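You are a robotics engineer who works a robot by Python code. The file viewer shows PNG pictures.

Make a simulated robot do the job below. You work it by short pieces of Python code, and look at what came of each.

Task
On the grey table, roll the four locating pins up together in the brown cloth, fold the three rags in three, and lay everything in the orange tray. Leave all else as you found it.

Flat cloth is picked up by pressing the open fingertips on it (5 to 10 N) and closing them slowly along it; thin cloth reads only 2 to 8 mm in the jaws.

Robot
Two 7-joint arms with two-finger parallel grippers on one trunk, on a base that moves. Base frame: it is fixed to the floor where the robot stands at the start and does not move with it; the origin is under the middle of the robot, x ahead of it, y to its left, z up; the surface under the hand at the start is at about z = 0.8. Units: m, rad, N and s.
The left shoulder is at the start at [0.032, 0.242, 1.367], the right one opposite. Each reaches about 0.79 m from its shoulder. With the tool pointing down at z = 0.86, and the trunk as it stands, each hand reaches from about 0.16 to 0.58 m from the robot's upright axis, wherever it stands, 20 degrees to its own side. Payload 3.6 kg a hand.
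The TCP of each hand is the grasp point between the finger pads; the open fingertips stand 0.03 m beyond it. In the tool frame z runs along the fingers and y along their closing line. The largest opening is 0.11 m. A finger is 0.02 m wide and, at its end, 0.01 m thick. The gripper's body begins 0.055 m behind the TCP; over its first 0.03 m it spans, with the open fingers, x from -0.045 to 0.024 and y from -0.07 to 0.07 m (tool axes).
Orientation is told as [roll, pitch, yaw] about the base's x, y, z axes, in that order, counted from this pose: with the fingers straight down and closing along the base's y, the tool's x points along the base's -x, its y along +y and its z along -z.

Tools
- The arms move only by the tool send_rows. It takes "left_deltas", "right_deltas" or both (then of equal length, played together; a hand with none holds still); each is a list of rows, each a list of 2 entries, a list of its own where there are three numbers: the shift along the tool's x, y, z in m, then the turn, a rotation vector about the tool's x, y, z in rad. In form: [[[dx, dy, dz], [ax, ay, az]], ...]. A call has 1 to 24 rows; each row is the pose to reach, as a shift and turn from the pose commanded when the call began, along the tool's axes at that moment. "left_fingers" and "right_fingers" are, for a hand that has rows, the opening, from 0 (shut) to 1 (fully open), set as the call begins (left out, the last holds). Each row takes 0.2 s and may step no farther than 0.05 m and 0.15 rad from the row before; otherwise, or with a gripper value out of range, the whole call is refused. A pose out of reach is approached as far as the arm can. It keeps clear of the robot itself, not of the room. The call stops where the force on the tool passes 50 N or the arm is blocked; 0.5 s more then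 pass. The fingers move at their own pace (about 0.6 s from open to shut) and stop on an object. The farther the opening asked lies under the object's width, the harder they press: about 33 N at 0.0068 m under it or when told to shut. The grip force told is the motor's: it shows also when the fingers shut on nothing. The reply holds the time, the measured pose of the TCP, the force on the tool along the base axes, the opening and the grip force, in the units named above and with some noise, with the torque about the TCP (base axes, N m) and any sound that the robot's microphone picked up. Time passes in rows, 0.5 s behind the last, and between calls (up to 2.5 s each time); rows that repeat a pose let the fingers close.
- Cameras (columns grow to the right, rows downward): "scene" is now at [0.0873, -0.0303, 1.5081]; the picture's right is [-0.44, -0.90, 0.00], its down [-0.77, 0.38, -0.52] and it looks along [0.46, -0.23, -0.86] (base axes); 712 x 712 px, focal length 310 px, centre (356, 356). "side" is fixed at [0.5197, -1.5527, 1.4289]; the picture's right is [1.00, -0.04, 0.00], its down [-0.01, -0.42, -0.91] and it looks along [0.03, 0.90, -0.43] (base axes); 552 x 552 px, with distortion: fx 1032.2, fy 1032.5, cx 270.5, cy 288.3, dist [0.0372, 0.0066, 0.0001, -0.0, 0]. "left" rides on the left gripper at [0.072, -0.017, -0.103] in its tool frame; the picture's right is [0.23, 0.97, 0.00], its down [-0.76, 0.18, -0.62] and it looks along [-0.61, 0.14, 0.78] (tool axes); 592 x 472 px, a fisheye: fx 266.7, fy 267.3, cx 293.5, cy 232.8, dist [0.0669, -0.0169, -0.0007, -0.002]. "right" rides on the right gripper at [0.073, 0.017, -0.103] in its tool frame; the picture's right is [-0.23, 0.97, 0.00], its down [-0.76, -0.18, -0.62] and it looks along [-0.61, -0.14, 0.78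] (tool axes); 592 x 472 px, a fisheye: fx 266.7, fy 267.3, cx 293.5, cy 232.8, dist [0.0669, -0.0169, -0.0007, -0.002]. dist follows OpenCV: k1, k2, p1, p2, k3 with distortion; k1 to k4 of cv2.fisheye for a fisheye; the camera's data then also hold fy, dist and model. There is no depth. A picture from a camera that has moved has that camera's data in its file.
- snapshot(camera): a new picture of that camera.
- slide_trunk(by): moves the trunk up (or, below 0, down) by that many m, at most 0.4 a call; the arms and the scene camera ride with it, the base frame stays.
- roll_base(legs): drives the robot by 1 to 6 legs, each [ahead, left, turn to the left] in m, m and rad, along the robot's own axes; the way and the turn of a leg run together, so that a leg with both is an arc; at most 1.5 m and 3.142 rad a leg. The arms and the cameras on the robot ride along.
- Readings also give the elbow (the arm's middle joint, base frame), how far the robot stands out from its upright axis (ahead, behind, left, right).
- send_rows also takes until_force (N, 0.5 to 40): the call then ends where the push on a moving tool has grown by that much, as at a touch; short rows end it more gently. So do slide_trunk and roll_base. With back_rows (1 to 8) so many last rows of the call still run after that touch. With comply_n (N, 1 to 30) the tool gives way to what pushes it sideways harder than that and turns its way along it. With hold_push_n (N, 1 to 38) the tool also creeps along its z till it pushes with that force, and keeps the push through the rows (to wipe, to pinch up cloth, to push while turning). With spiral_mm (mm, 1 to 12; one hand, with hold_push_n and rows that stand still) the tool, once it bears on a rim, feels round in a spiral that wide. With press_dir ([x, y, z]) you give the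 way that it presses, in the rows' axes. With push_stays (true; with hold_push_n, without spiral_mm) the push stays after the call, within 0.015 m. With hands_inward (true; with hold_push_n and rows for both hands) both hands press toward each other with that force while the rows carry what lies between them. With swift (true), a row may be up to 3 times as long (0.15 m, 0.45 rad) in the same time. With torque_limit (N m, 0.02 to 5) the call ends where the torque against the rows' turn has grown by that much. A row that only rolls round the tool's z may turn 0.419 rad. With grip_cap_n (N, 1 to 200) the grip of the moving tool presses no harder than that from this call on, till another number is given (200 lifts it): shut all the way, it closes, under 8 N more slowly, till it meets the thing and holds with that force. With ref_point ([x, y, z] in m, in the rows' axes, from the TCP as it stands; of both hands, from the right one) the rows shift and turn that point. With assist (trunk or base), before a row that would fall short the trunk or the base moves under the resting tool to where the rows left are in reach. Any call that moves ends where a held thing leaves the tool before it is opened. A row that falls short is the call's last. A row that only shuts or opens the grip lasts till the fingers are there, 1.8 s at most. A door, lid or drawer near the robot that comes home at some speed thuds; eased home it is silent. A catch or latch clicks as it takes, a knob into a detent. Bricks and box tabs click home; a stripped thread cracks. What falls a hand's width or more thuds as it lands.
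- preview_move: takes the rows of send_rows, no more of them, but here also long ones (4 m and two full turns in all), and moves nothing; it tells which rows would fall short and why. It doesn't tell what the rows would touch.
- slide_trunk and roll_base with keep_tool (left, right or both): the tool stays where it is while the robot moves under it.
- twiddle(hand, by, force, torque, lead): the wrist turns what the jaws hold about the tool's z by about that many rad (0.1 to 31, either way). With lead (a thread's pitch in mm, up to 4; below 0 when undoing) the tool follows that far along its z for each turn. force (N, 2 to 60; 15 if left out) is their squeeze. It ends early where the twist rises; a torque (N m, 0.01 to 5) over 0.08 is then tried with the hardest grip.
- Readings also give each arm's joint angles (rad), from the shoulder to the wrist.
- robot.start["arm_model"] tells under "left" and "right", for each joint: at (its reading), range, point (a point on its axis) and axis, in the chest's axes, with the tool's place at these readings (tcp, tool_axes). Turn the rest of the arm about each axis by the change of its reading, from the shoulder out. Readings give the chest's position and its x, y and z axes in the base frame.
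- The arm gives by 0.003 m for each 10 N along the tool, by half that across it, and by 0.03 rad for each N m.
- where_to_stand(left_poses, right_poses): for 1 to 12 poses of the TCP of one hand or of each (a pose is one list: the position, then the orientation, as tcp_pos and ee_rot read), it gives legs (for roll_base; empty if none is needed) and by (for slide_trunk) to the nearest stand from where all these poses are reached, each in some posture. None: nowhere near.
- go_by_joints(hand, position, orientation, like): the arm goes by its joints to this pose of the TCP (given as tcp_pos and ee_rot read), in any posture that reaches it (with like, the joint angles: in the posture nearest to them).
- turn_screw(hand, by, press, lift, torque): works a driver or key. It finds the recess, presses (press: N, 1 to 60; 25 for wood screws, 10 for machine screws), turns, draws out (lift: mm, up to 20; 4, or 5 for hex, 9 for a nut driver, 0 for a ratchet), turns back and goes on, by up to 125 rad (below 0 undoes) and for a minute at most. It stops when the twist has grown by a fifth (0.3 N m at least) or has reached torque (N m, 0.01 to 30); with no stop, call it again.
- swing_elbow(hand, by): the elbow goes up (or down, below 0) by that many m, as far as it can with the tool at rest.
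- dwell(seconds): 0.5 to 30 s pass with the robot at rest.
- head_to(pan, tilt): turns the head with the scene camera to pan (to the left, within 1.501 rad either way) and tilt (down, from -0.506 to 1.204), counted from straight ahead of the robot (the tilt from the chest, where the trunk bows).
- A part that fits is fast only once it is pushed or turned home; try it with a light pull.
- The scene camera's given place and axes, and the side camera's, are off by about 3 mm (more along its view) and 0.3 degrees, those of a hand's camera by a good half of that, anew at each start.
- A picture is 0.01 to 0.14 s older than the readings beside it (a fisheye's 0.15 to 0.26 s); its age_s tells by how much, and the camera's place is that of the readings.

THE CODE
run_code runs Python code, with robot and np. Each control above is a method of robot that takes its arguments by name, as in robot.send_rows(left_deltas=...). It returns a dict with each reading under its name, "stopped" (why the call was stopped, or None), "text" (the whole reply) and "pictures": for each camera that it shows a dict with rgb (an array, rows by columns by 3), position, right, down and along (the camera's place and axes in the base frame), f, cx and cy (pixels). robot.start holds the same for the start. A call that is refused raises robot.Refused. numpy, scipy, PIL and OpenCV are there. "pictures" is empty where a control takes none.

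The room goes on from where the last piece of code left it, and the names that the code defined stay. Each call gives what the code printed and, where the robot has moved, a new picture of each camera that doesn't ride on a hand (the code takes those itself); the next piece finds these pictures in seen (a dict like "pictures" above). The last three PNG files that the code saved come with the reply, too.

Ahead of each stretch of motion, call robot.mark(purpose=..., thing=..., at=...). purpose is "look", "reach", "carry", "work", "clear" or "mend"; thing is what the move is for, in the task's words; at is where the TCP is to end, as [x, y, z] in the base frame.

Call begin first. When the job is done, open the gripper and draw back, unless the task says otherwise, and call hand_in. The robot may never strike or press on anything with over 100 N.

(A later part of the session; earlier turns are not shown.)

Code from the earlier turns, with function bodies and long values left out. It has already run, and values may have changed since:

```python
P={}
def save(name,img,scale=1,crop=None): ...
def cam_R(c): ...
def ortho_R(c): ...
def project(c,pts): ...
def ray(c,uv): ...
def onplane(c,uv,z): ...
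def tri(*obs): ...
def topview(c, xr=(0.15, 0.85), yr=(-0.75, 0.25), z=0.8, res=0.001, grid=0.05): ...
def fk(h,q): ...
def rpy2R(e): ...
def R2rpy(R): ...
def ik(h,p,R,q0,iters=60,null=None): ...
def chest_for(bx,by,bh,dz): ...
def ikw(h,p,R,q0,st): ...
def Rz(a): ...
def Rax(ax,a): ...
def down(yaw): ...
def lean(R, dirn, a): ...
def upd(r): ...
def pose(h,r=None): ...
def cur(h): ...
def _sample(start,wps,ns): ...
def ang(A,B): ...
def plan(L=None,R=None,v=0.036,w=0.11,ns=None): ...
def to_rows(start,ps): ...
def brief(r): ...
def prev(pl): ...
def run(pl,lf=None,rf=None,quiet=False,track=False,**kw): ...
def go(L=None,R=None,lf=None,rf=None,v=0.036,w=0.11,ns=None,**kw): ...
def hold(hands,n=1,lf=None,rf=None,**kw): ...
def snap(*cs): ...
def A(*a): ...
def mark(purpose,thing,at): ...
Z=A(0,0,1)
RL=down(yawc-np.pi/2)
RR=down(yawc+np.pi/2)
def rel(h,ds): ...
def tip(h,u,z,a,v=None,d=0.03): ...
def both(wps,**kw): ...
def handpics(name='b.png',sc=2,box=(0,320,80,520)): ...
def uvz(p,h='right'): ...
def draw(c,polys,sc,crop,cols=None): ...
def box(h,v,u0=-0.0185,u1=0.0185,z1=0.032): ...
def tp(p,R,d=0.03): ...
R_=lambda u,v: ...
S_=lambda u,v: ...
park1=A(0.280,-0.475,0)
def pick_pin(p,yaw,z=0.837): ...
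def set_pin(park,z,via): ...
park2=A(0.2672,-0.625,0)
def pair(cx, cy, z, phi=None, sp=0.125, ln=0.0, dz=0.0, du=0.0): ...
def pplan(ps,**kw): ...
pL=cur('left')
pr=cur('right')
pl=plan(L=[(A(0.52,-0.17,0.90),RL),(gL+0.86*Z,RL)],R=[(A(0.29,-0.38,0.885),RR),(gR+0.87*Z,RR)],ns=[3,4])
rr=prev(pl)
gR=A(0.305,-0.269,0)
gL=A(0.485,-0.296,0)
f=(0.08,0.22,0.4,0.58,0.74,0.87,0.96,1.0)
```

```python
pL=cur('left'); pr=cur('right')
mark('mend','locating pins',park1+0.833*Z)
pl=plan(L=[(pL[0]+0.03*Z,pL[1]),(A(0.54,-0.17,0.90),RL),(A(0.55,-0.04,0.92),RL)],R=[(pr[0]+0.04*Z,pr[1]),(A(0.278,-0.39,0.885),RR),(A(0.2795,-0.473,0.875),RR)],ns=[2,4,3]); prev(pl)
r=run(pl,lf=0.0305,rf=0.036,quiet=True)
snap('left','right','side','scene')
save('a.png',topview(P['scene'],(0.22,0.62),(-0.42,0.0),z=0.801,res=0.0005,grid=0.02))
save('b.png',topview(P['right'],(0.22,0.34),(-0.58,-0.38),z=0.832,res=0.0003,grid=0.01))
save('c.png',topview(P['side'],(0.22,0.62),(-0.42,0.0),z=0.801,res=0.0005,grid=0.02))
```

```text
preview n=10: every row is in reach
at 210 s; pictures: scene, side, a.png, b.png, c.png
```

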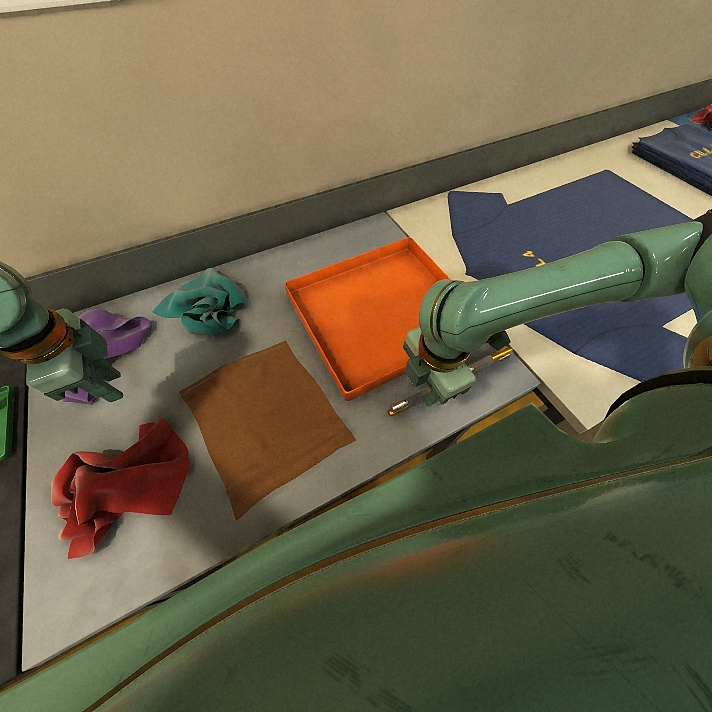

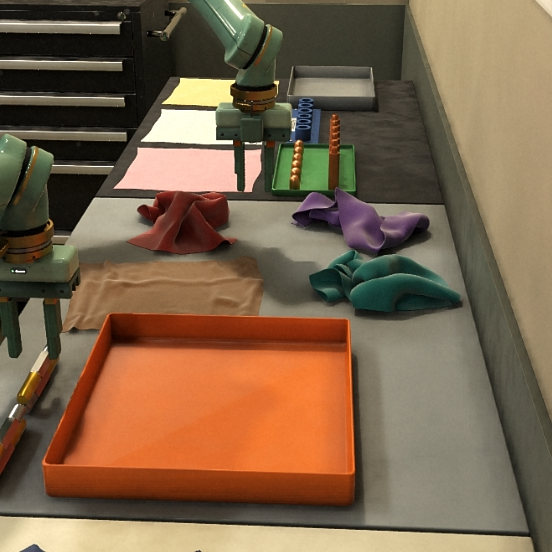

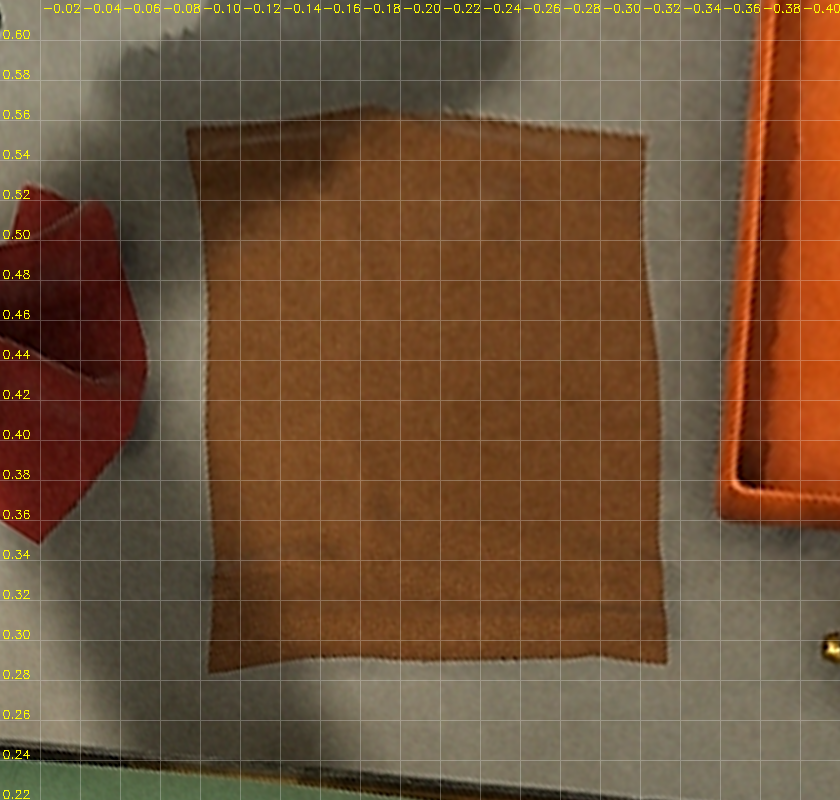

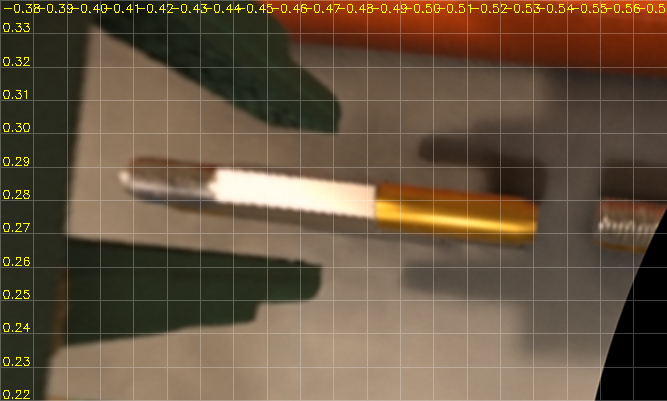

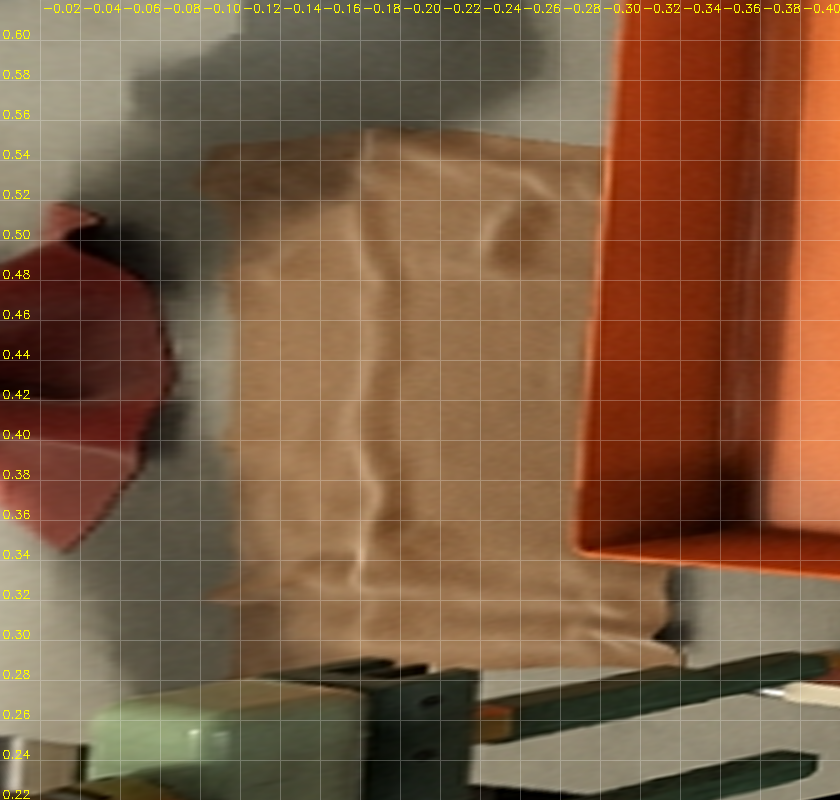

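```python
RRp=RR.copy()
yawc=0.0; U=A(1,0,0); V=A(0,1,0); RL=down(-np.pi/2); RR=down(np.pi/2); RH={'left':RL,'right':RR}
cR=A(0.458,-0.217,0); cF=A(0.4195,-0.217,0)
r=go(R=[(A(0.280,-0.4735,0.8335),RRp)],ns=[4],quiet=True)
r=hold(['right'],1,rf=0)
mark('mend','locating pins',cR+0.834*Z)
r=go(R=[(A(0.280,-0.4735,0.85),RRp)],ns=[3])
```

```text
t=211.9 stop=None
 l p=[0.5488, -0.0397, 0.9183] rpy=[-0.003  0.    -1.679] F=[0.4 0.4 0.1] w=0.0308 g=0.1 q=[ 1.77  0.69 -2.03  1.67  1.99 -1.37 -0.22] el=[0.4  0.18 1.22]
 r p=[0.2798, -0.4736, 0.8336] rpy=[0.007 0.    1.454] F=[-1.2 -1.3  2.5] w=0.0178 g=33.0 q=[ 0.96  1.09 -1.57  2.34  1.36 -1.62  0.25] el=[ 0.16 -0.73  1.1 ]
  right joints allow a turn about the tool's z of: [2.793, -3.316] (wall 1s)
t=212.9 stop=None
 l p=[0.549, -0.0398, 0.9183] rpy=[-0.003  0.    -1.679] F=[0.3 0.4 0. ] w=0.0308 g=0.2 q=[ 1.77  0.69 -2.03  1.67  1.99 -1.37 -0.22] el=[0.4  0.18 1.22]
 r p=[0.28, -0.4735, 0.85] rpy=[0.005 0.    1.454] F=[-0.2  0.  -3.3] w=0.0178 g=32.9 q=[ 1.    1.11 -1.56  2.38  1.42 -1.66  0.27] el=[ 0.16 -0.73  1.11]
  right joints allow a turn about the tool's z of: [2.618, -3.316] (wall 2s)
at 213 s; pictures: scene, side
```

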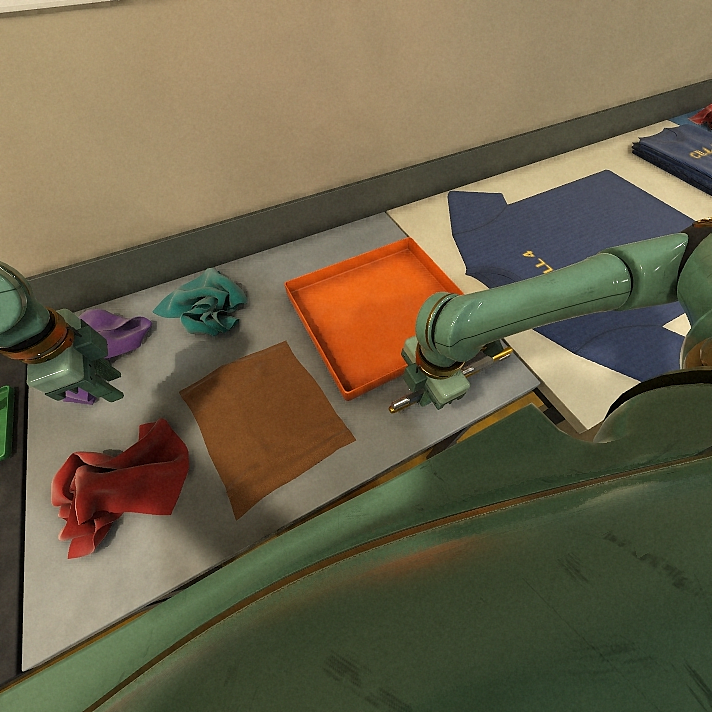

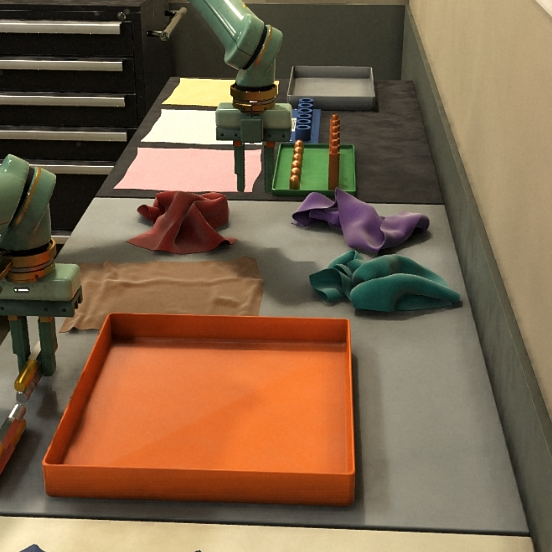

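```python
pl=plan(R=[(A(0.292,-0.33,0.855),RRp),(A(0.34,-0.235,0.855),RR),(cR+0.85*Z,RR),(cR+0.839*Z,RR)],v=0.03,ns=[4,3,4,2]); prev(pl)
r=run(pl,quiet=True)
r=go(R=[(cR+0.829*Z,RR)],ns=[4],until_force=4.5)
zc=r['right_tcp_pos'][2]
if r['stopped']:
    pr=cur('right')
    mark('mend','locating pins',park2+0.833*Z)
    pl=plan(R=[pr,(pr[0]+0.05*Z,RR),(A(0.36,-0.42,0.895),RRp),(A(0.2685,-0.624,0.876),RRp)],ns=[2,3,5,6]); prev(pl)
    r=run(pl,rf=0.034)
snap('right','side','scene')
save('b.png',topview(P['right'],(0.21,0.33),(-0.72,-0.52),z=0.832,res=0.0003,grid=0.01))
```

```text
preview n=15: every row is in reach
t=218.3 stop=stopped in row 4 (right hand): the force on the tool changed by as much as was asked; the commanded pose now lies on the row's line, as far along as the tool got
 l p=[0.5488, -0.0396, 0.9182] rpy=[-0.003  0.    -1.679] F=[0.3 0.5 0. ] w=0.0308 g=0.0 q=[ 1.77  0.69 -2.03  1.67  1.99 -1.37 -0.22] el=[0.4  0.18 1.22]
 r p=[0.458, -0.2164, 0.8338] rpy=[ 0.002 -0.003  1.571] F=[-0.1 -0.3 -1.6] w=0.0178 g=33.0 q=[ 1.14  0.08 -1.48  1.42  1.6  -1.85  0.22] el=[ 0.33 -0.48  1.05]
  right joints allow a turn about the tool's z of: [2.793, -3.142] | stopped in row 4 (right hand): the force on the tool changed by as much as was asked; the commanded pose now lies on the row's line, as far along as the tool got (wall 7s)
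preview n=19: every row is in reach
t=222.9 stop=None
 l p=[0.5489, -0.0397, 0.9182] rpy=[-0.003  0.    -1.679] F=[ 0.5  0.5 -0.1] w=0.0308 g=0.0 q=[ 1.78  0.69 -2.03  1.67  1.99 -1.37 -0.22] el=[0.4  0.18 1.22]
 r p=[0.2674, -0.624, 0.8768] rpy=[ 0.003 -0.002  1.452] F=[-0.1  0.1  0.4] w=0.0338 g=0.1 q=[ 0.9   1.59 -1.37  2.28  1.54 -1.33 -0.4 ] el=[ 0.05 -0.76  1.2 ]
  right joints allow a turn about the tool's z of: [3.316, -2.618] (wall 8s)
at 223 s; pictures: scene, side, b.png
```

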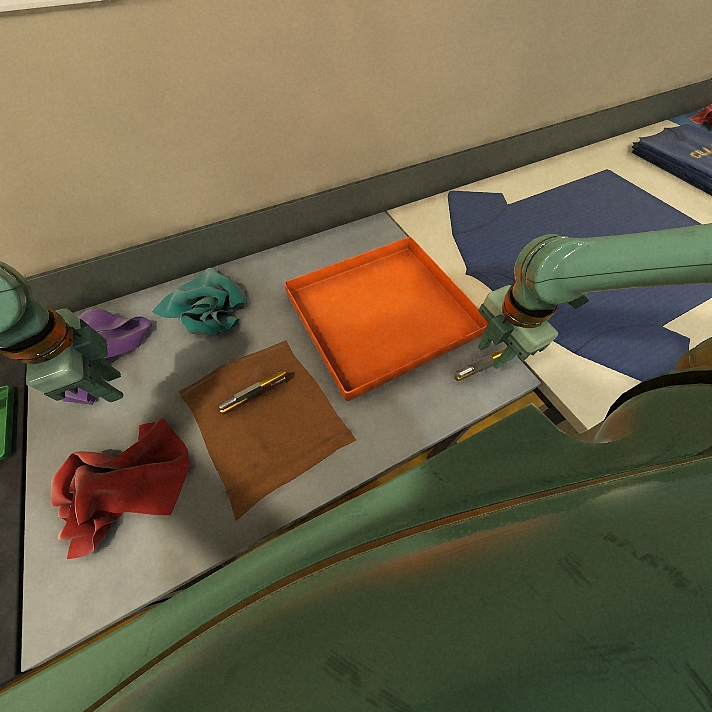

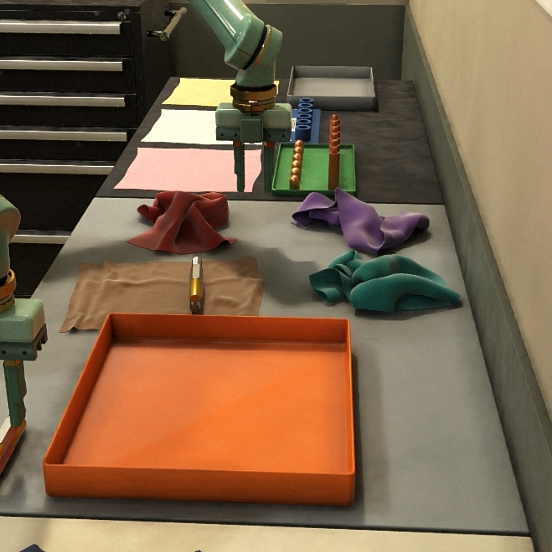

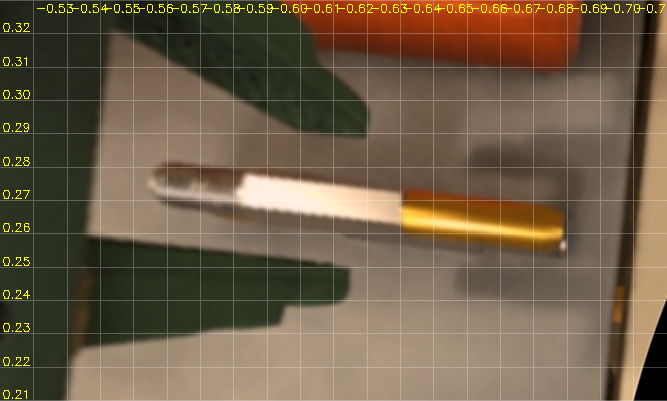

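```python
r=go(R=[(A(0.268,-0.625,0.8335),RRp)],ns=[4],quiet=True)
r=hold(['right'],1,rf=0,quiet=True); print(r['right_grip_width'])
mark('mend','locating pins',cF+0.834*Z)
r=go(R=[(A(0.268,-0.622,0.85),RRp)],ns=[3])
assert r['right_ft_force'][2]<-2.7
pl=plan(R=[(A(0.28,-0.47,0.853),RRp),(A(0.293,-0.32,0.855),RRp),(A(0.345,-0.228,0.853),RR),(cF+A(-0.004,0,0.847),RR),(cF+0.839*Z,RR)],v=0.033,ns=[4,4,3,4,2]); prev(pl)
r=run(pl,quiet=True)
r=go(R=[(cF+0.829*Z,RR)],ns=[4],until_force=4.5)
snap('right'); save('b.png',P['right'],2)
```

```text
0.0178
t=225.6 stop=None
 l p=[0.5489, -0.0399, 0.9183] rpy=[-0.003  0.    -1.679] F=[0.3 0.4 0.1] w=0.0308 g=0.0 q=[ 1.78  0.69 -2.03  1.67  1.99 -1.37 -0.22] el=[0.4  0.18 1.22]
 r p=[0.2672, -0.6221, 0.8513] rpy=[ 0.004 -0.002  1.451] F=[-0.1  0.1 -3.4] w=0.0178 g=33.5 q=[ 0.85  1.54 -1.4   2.24  1.46 -1.27 -0.4 ] el=[ 0.06 -0.76  1.19]
  right joints allow a turn about the tool's z of: [3.316, -2.618] (wall 2s)
preview n=20: every row is in reach
t=231.0 stop=stopped in row 3 (right hand): the force on the tool changed by as much as was asked; the commanded pose now lies on the row's line, as far along as the tool got
 l p=[0.5488, -0.0396, 0.9182] rpy=[-0.003  0.    -1.679] F=[ 0.2  0.3 -0.1] w=0.0308 g=0.2 q=[ 1.77  0.69 -2.03  1.67  1.99 -1.37 -0.22] el=[0.4  0.18 1.22]
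 r p=[0.4186, -0.2157, 0.8359] rpy=[-0.003  0.002  1.574] F=[-0.1  0.1 -2.5] w=0.0178 g=32.8 q=[ 1.07  0.12 -1.47  1.59  1.59 -1.95  0.37] el=[ 0.32 -0.49  1.04]
  right joints allow a turn about the tool's z of: [2.618, -3.316] | stopped in row 3 (right hand): the force on the tool changed by as much as was asked; the commanded pose now lies on the row's line, as far along as the tool got (wall 7s)
at 231 s; pictures: scene, side, b.png
```

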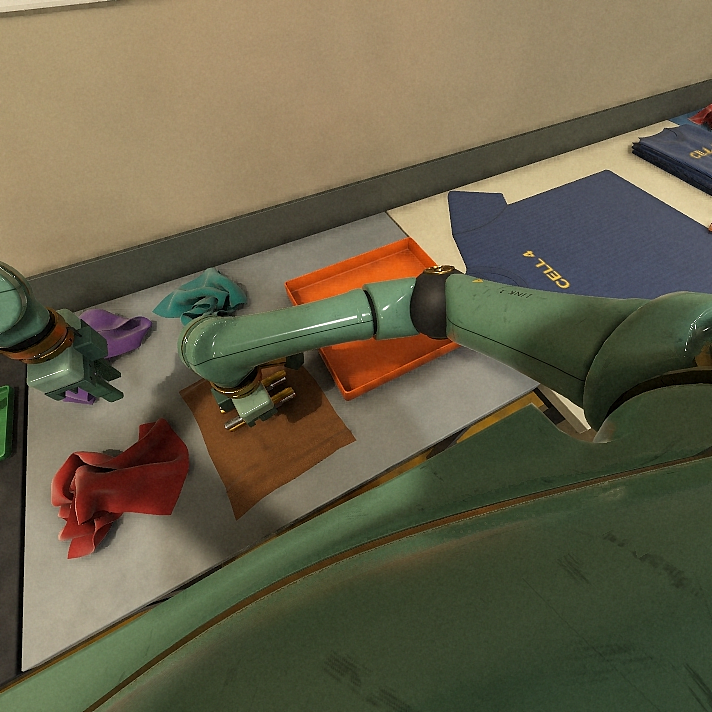

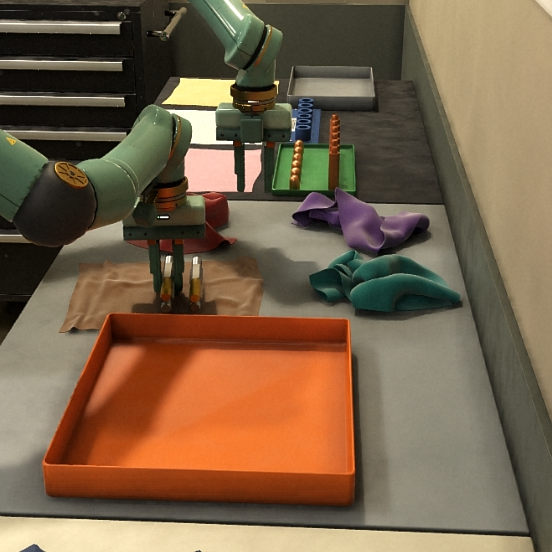

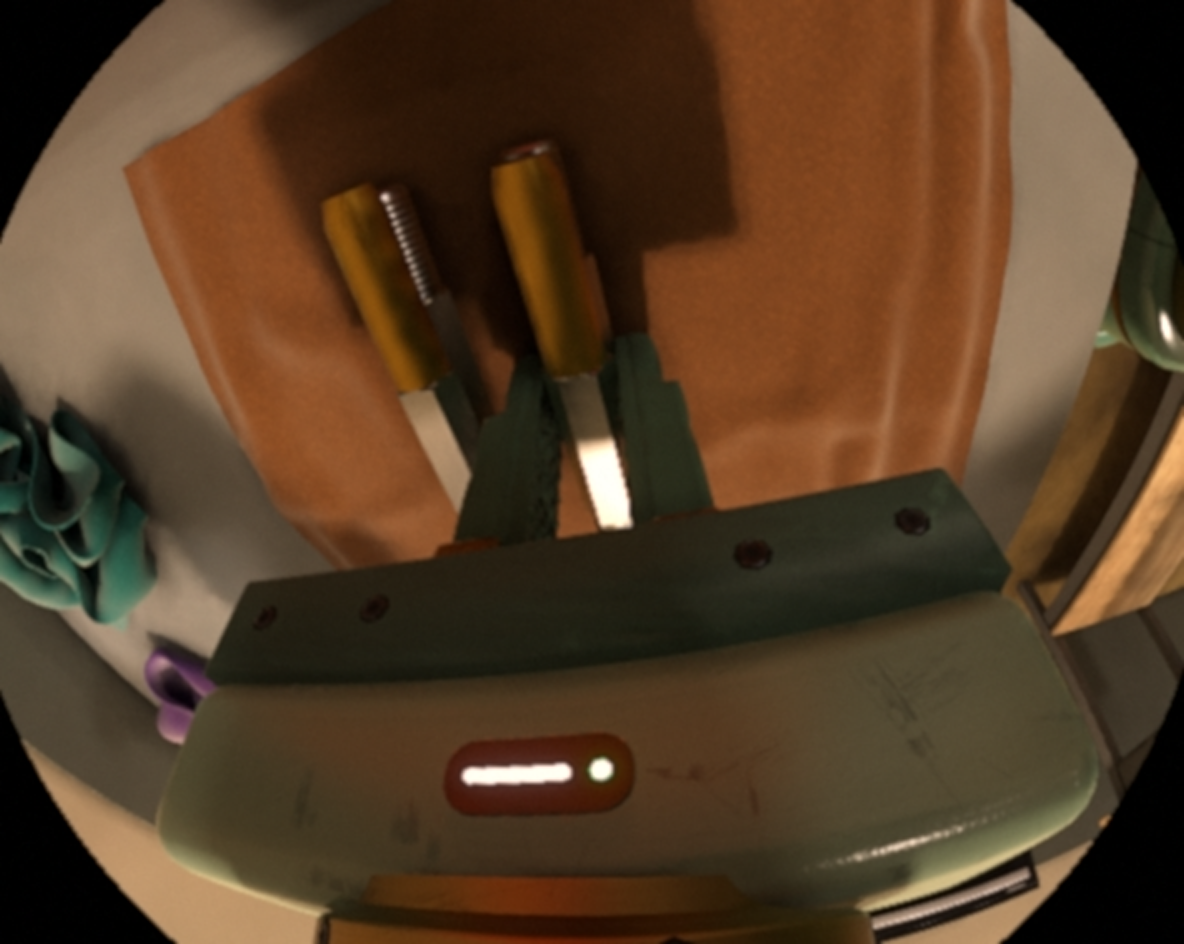

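```python
pr=cur('right'); mid=A(0.4385,-0.2165,0)
mark('mend','locating pins',mid+0.836*Z)
r=go(R=[pr,(pr[0]+0.038*Z,RR)],rf=0.0228,ns=[2,3],quiet=True)
r=go(R=[(mid+0.872*Z,RR),(mid+0.8355*Z,RR)],rf=0.074,ns=[3,4],quiet=True)
r=hold(['right'],1,rf=0.0375,grip_cap_n=7)
snap('right'); save('b.png',P['right'],2)
```

```text
t=237.3 stop=None
 l p=[0.549, -0.0396, 0.9182] rpy=[-0.003  0.    -1.679] F=[ 0.4  0.4 -0.3] w=0.0308 g=0.2 q=[ 1.77  0.69 -2.03  1.67  1.99 -1.37 -0.22] el=[0.4  0.18 1.22]
 r p=[0.4382, -0.217, 0.8352] rpy=[0.004 0.002 1.569] F=[ 0.1 -0.4 -0.4] w=0.0401 g=1.1 q=[ 1.09  0.1  -1.45  1.5   1.59 -1.92  0.3 ] el=[ 0.32 -0.48  1.04]
  right joints allow a turn about the tool's z of: [2.618, -3.316] (wall 24s)
at 237 s; pictures: scene, side, b.png
```

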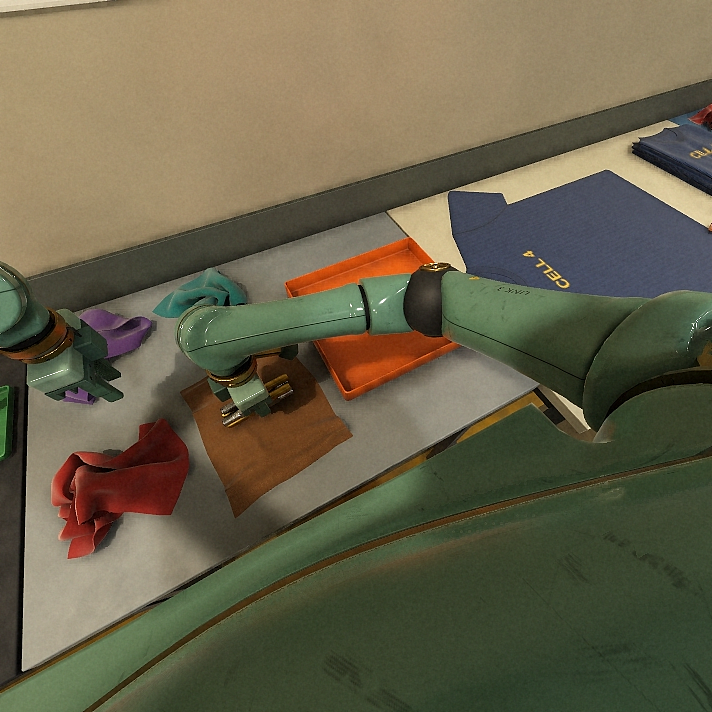

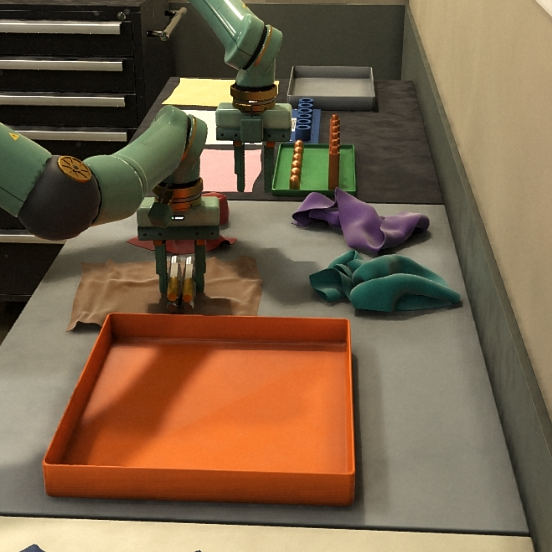

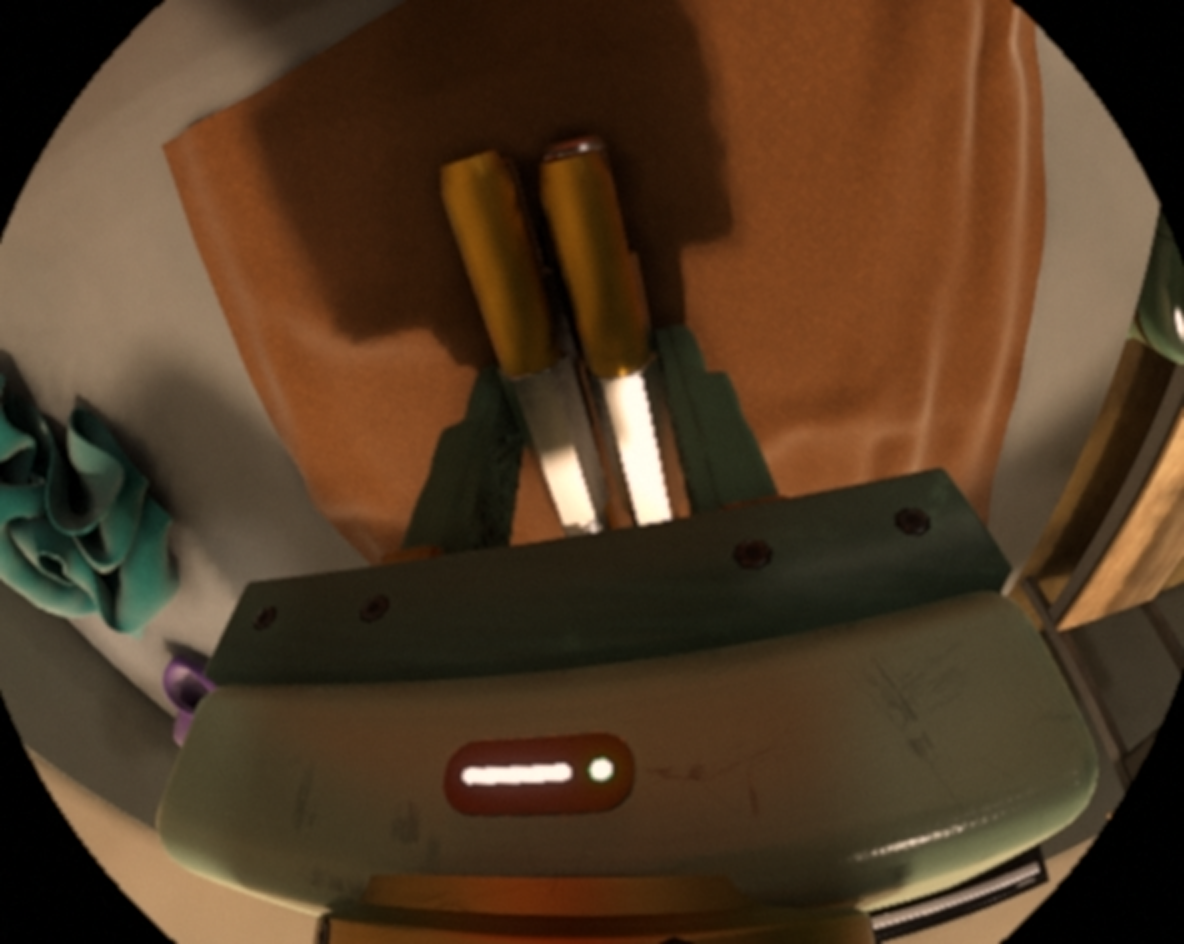

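```python
mark('reach','brown cloth',(0.528,-0.283,0.831))
pr=cur('right'); print(pr[0])
eL=A(0.53,-0.150,0); eR=A(0.528,-0.283,0)
pl=plan(L=[cur('left'),(A(0.545,-0.055,0.915),RL),(A(0.535,-0.115,0.895),RL),(eL+0.875*Z,RL)],
        R=[pr,(pr[0]+0.05*Z,RR),(A(0.505,-0.272,0.895),RR),(eR+0.875*Z,RR)],ns=[2,3,3,3])
prev(pl); r=run(pl,rf=0.048,grip_cap_n=200)
snap('left','right')
save('a.png',np.hstack([topview(P['left'],(0.38,0.6),(-0.24,-0.06),z=0.801,res=0.0003,grid=0.02),topview(P['right'],(0.38,0.6),(-0.37,-0.19),z=0.801,res=0.0003,grid=0.02)]))
save('c.png',np.hstack([topview(P['left'],(0.38,0.6),(-0.24,-0.06),z=0.833,res=0.0003,grid=0.02),topview(P['right'],(0.38,0.6),(-0.37,-0.19),z=0.833,res=0.0003,grid=0.02)]))
```

```text
[ 0.439 -0.216  0.835]
preview n=11: every row is in reach
t=240.4 stop=None
 l p=[0.5304, -0.1505, 0.8753] rpy=[-0.003  0.002 -1.573] F=[0.3 0.5 0. ] w=0.0308 g=0.0 q=[ 1.67  0.38 -2.02  1.54  1.93 -1.31  0.07] el=[0.43 0.09 1.19]
 r p=[0.5277, -0.2836, 0.8753] rpy=[0.004 0.002 1.571] F=[-0.3  0.   0.5] w=0.0484 g=0.0 q=[ 1.19  0.16 -1.31  1.3   1.69 -1.95  0.02] el=[ 0.34 -0.5   1.07]
  left joints allow a turn about the tool's z of: [3.142, -3.142] | right joints allow a turn about the tool's z of: [2.967, -2.967] (wall 9s)
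at 240 s; pictures: scene, side, a.png, c.png
```

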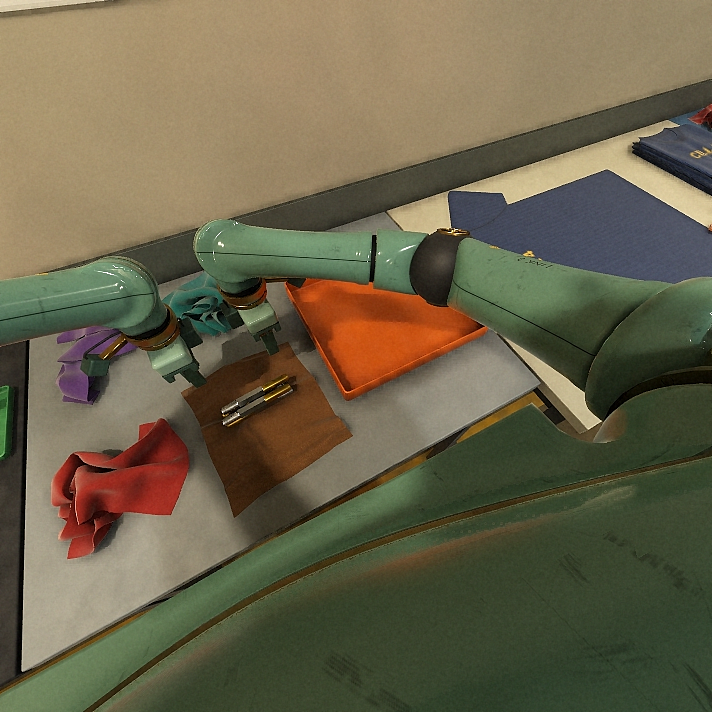

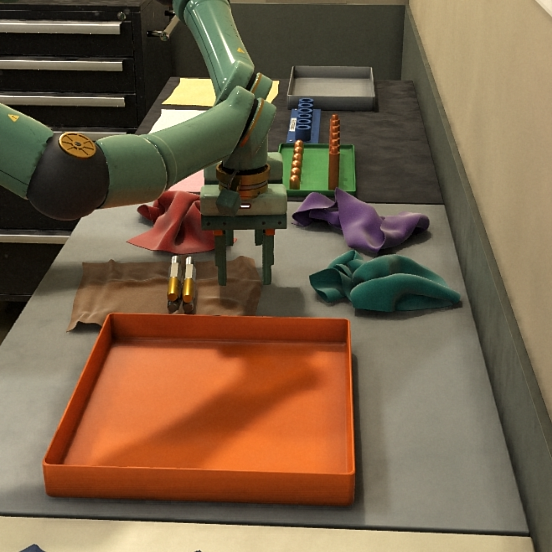

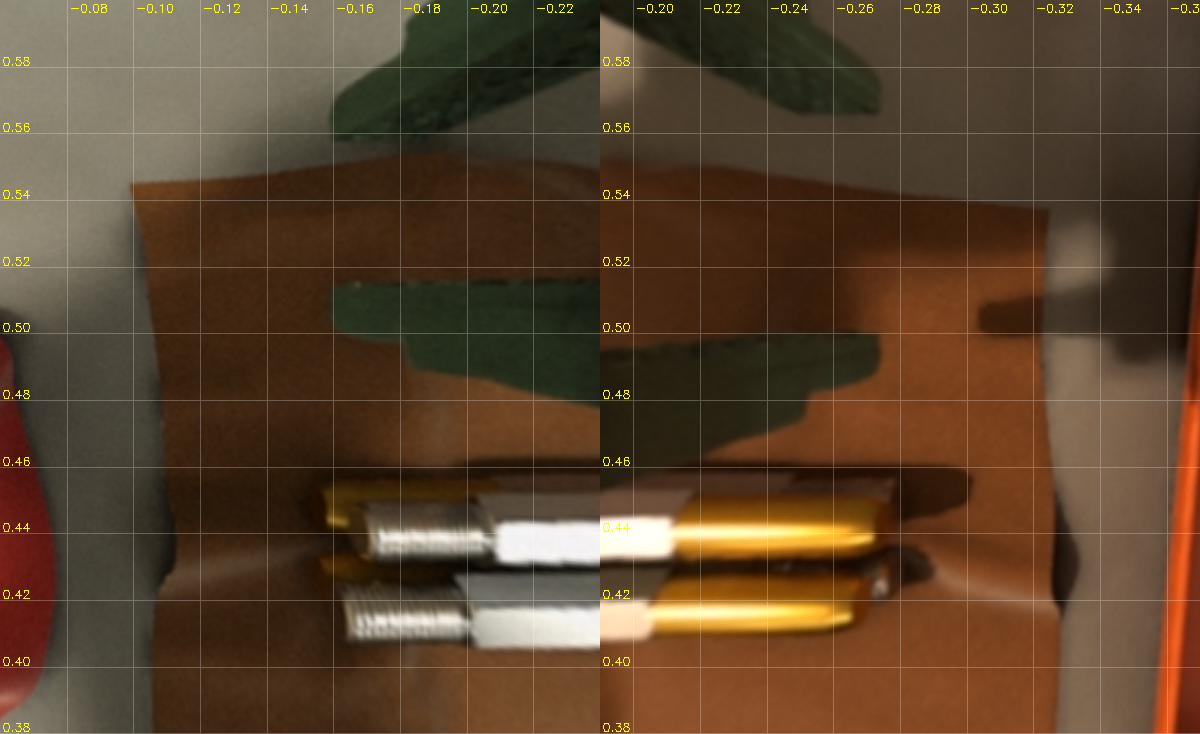

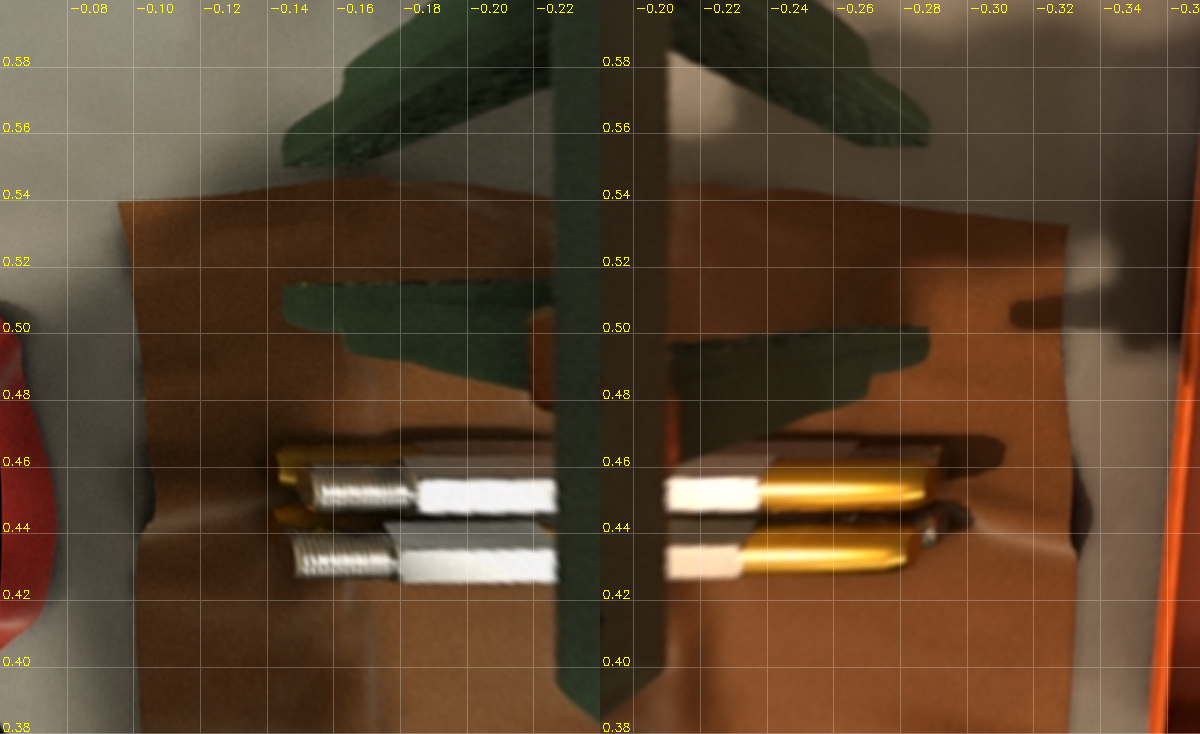

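```python
BC={'left':A(0.4405,-0.2165,0.8005),'right':A(0.4405,-0.2165,0.801)}
vv={'left':0.0665,'right':-0.0665}
eL=A(0.5295,-0.150,0); eR=A(0.5225,-0.283,0)
r=go(L=[(eL+0.833*Z,RL)],R=[(eR+0.834*Z,RR)],rf=0.0305,ns=[4],quiet=True)
r=hold(['left','right'],5,hold_push_n=6,quiet=True); print(r['left_ft_force'],r['right_ft_force'])
mark('work','brown cloth',tip('right',-0.012,0.044,40)[0])
ds=[-U*d for d in (0.005,0.009,0.012,0.015,0.016,0.0162,0.0164,0.0166)]
r=run({'left':rel('left',ds),'right':rel('right',ds)},lf=0,rf=0,hold_push_n=6,grip_cap_n=7.5)
pl=plan(**both([(0.058,0.028,0),(0.038,0.05,12),(0.012,0.054,28),(-0.008,0.046,40)]),ns=[3,3,3,3]); prev(pl)
r=run(pl,grip_cap_n=200)
snap('left','right','side'); handpics()
save('a.png',draw(P['side'],[box('right',v) for v in (-0.065,0,0.065)],6,(100,220,240,330)))
```

```text
[-0.2, 1.1, 6.2] [-0.2, -0.2, 6.4]
t=244.8 stop=None
 l p=[0.5126, -0.1507, 0.8299] rpy=[ 0.003 -0.003 -1.573] F=[ 1.1 -0.6  5.5] w=0.0060 g=6.9 q=[ 1.58  0.36 -2.07  1.53  1.8  -1.21  0.1 ] el=[0.43 0.08 1.17]
 r p=[0.5055, -0.2834, 0.8293] rpy=[-0.002 -0.002  1.571] F=[ 0.8 -0.4  7.8] w=0.0056 g=13.8 q=[ 1.1   0.18 -1.33  1.33  1.57 -1.85 -0.01] el=[ 0.32 -0.51  1.05]
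  left joints allow a turn about the tool's z of: [3.142, -3.142] | right joints allow a turn about the tool's z of: [2.967, -2.967] (wall 17s)
preview n=12: every row is in reach
t=247.9 stop=None
 l p=[0.4131, -0.1497, 0.8678] rpy=[ 0.695  0.002 -1.571] F=[ 1.4 -0.4 -1.3] w=0.0019 g=33.3 q=[ 1.56  0.28 -2.26  2.22  1.08 -1.93  1.42] el=[0.43 0.06 1.16]
 r p=[0.4128, -0.283, 0.8672] rpy=[-0.691  0.004  1.568] F=[ 0.5 -0.2  0. ] w=0.0019 g=32.9 q=[ 0.96  0.41 -1.61  2.12  0.8  -2.01  0.64] el=[ 0.28 -0.57  1.01]
  left joints allow a turn about the tool's z of: [4.538, -3.491] | right joints allow a turn about the tool's z of: [3.491, -4.363] (wall 31s)
at 248 s; pictures: scene, side, b.png, a.png
```

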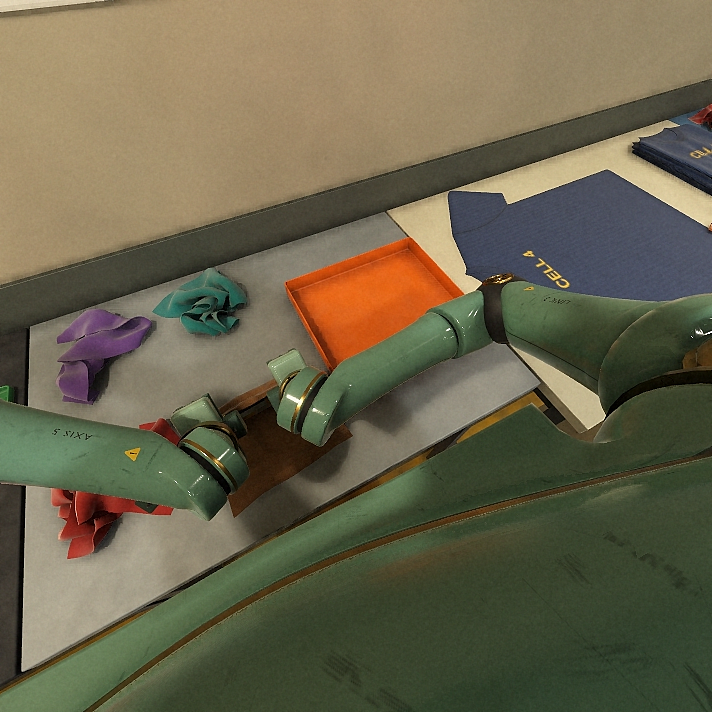

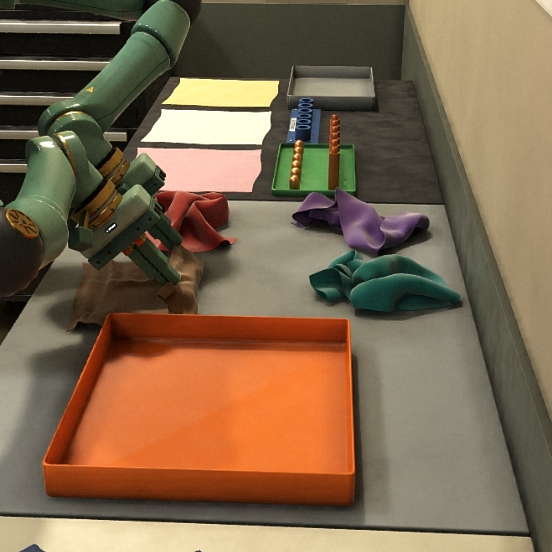

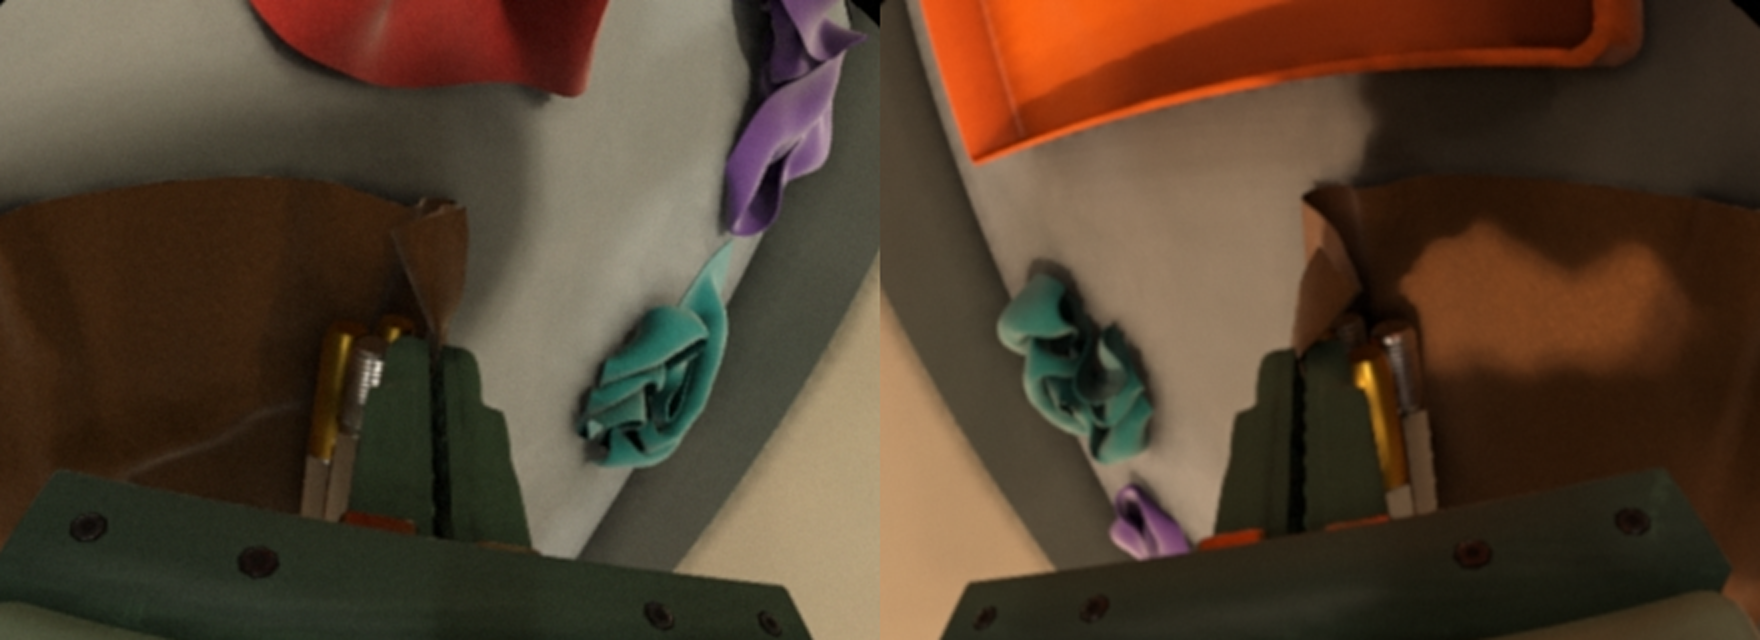

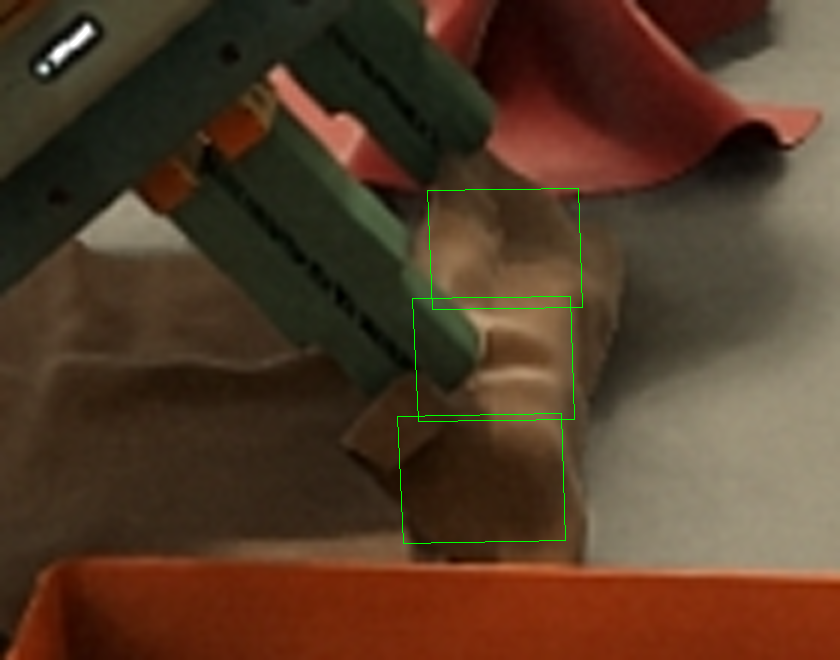

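```python
r=go(**both([(-0.016,0.043,40)]),ns=[2],quiet=True)
pl=plan(**both([(-0.016,0.043,40),(-0.036,0.036,40),(-0.05,0.024,34),(-0.075,0.03,22),(-0.128,0.04,0)]),ns=[2,2,2,2,4]); rr=prev(pl)
assert 'every row' in rr['text']
r=run(pl,lf=0.016,rf=0.016)
snap('left','right','side','scene'); handpics()
save('a.png',np.hstack([topview(P['left'],(0.25,0.50),(-0.24,-0.06),z=0.801,res=0.0003,grid=0.02),topview(P['right'],(0.25,0.50),(-0.37,-0.19),z=0.801,res=0.0003,grid=0.02)]))
save('c.png',draw(P['side'],[box('right',v) for v in (-0.065,0,0.065)],6,(100,220,240,330)))
```

```text
preview n=12: every row is in reach
t=251.9 stop=None
 l p=[0.3129, -0.1507, 0.8701] rpy=[ 0.002 -0.002 -1.567] F=[1.  0.1 0.5] w=0.0159 g=0.0 q=[ 1.51  0.43 -2.01  2.27  1.55 -1.55  0.95] el=[0.42 0.1  1.15]
 r p=[0.313, -0.2829, 0.8715] rpy=[-0.002  0.002  1.576] F=[-0.6 -0.2  0.2] w=0.0159 g=0.0 q=[ 0.97  0.39 -1.46  2.16  1.7  -2.22  0.76] el=[ 0.28 -0.57  1.02]
  left joints allow a turn about the tool's z of: [3.84, -1.92] | right joints allow a turn about the tool's z of: [2.269, -3.84] (wall 12s)
at 252 s; pictures: scene, side, b.png, a.png, c.png
```

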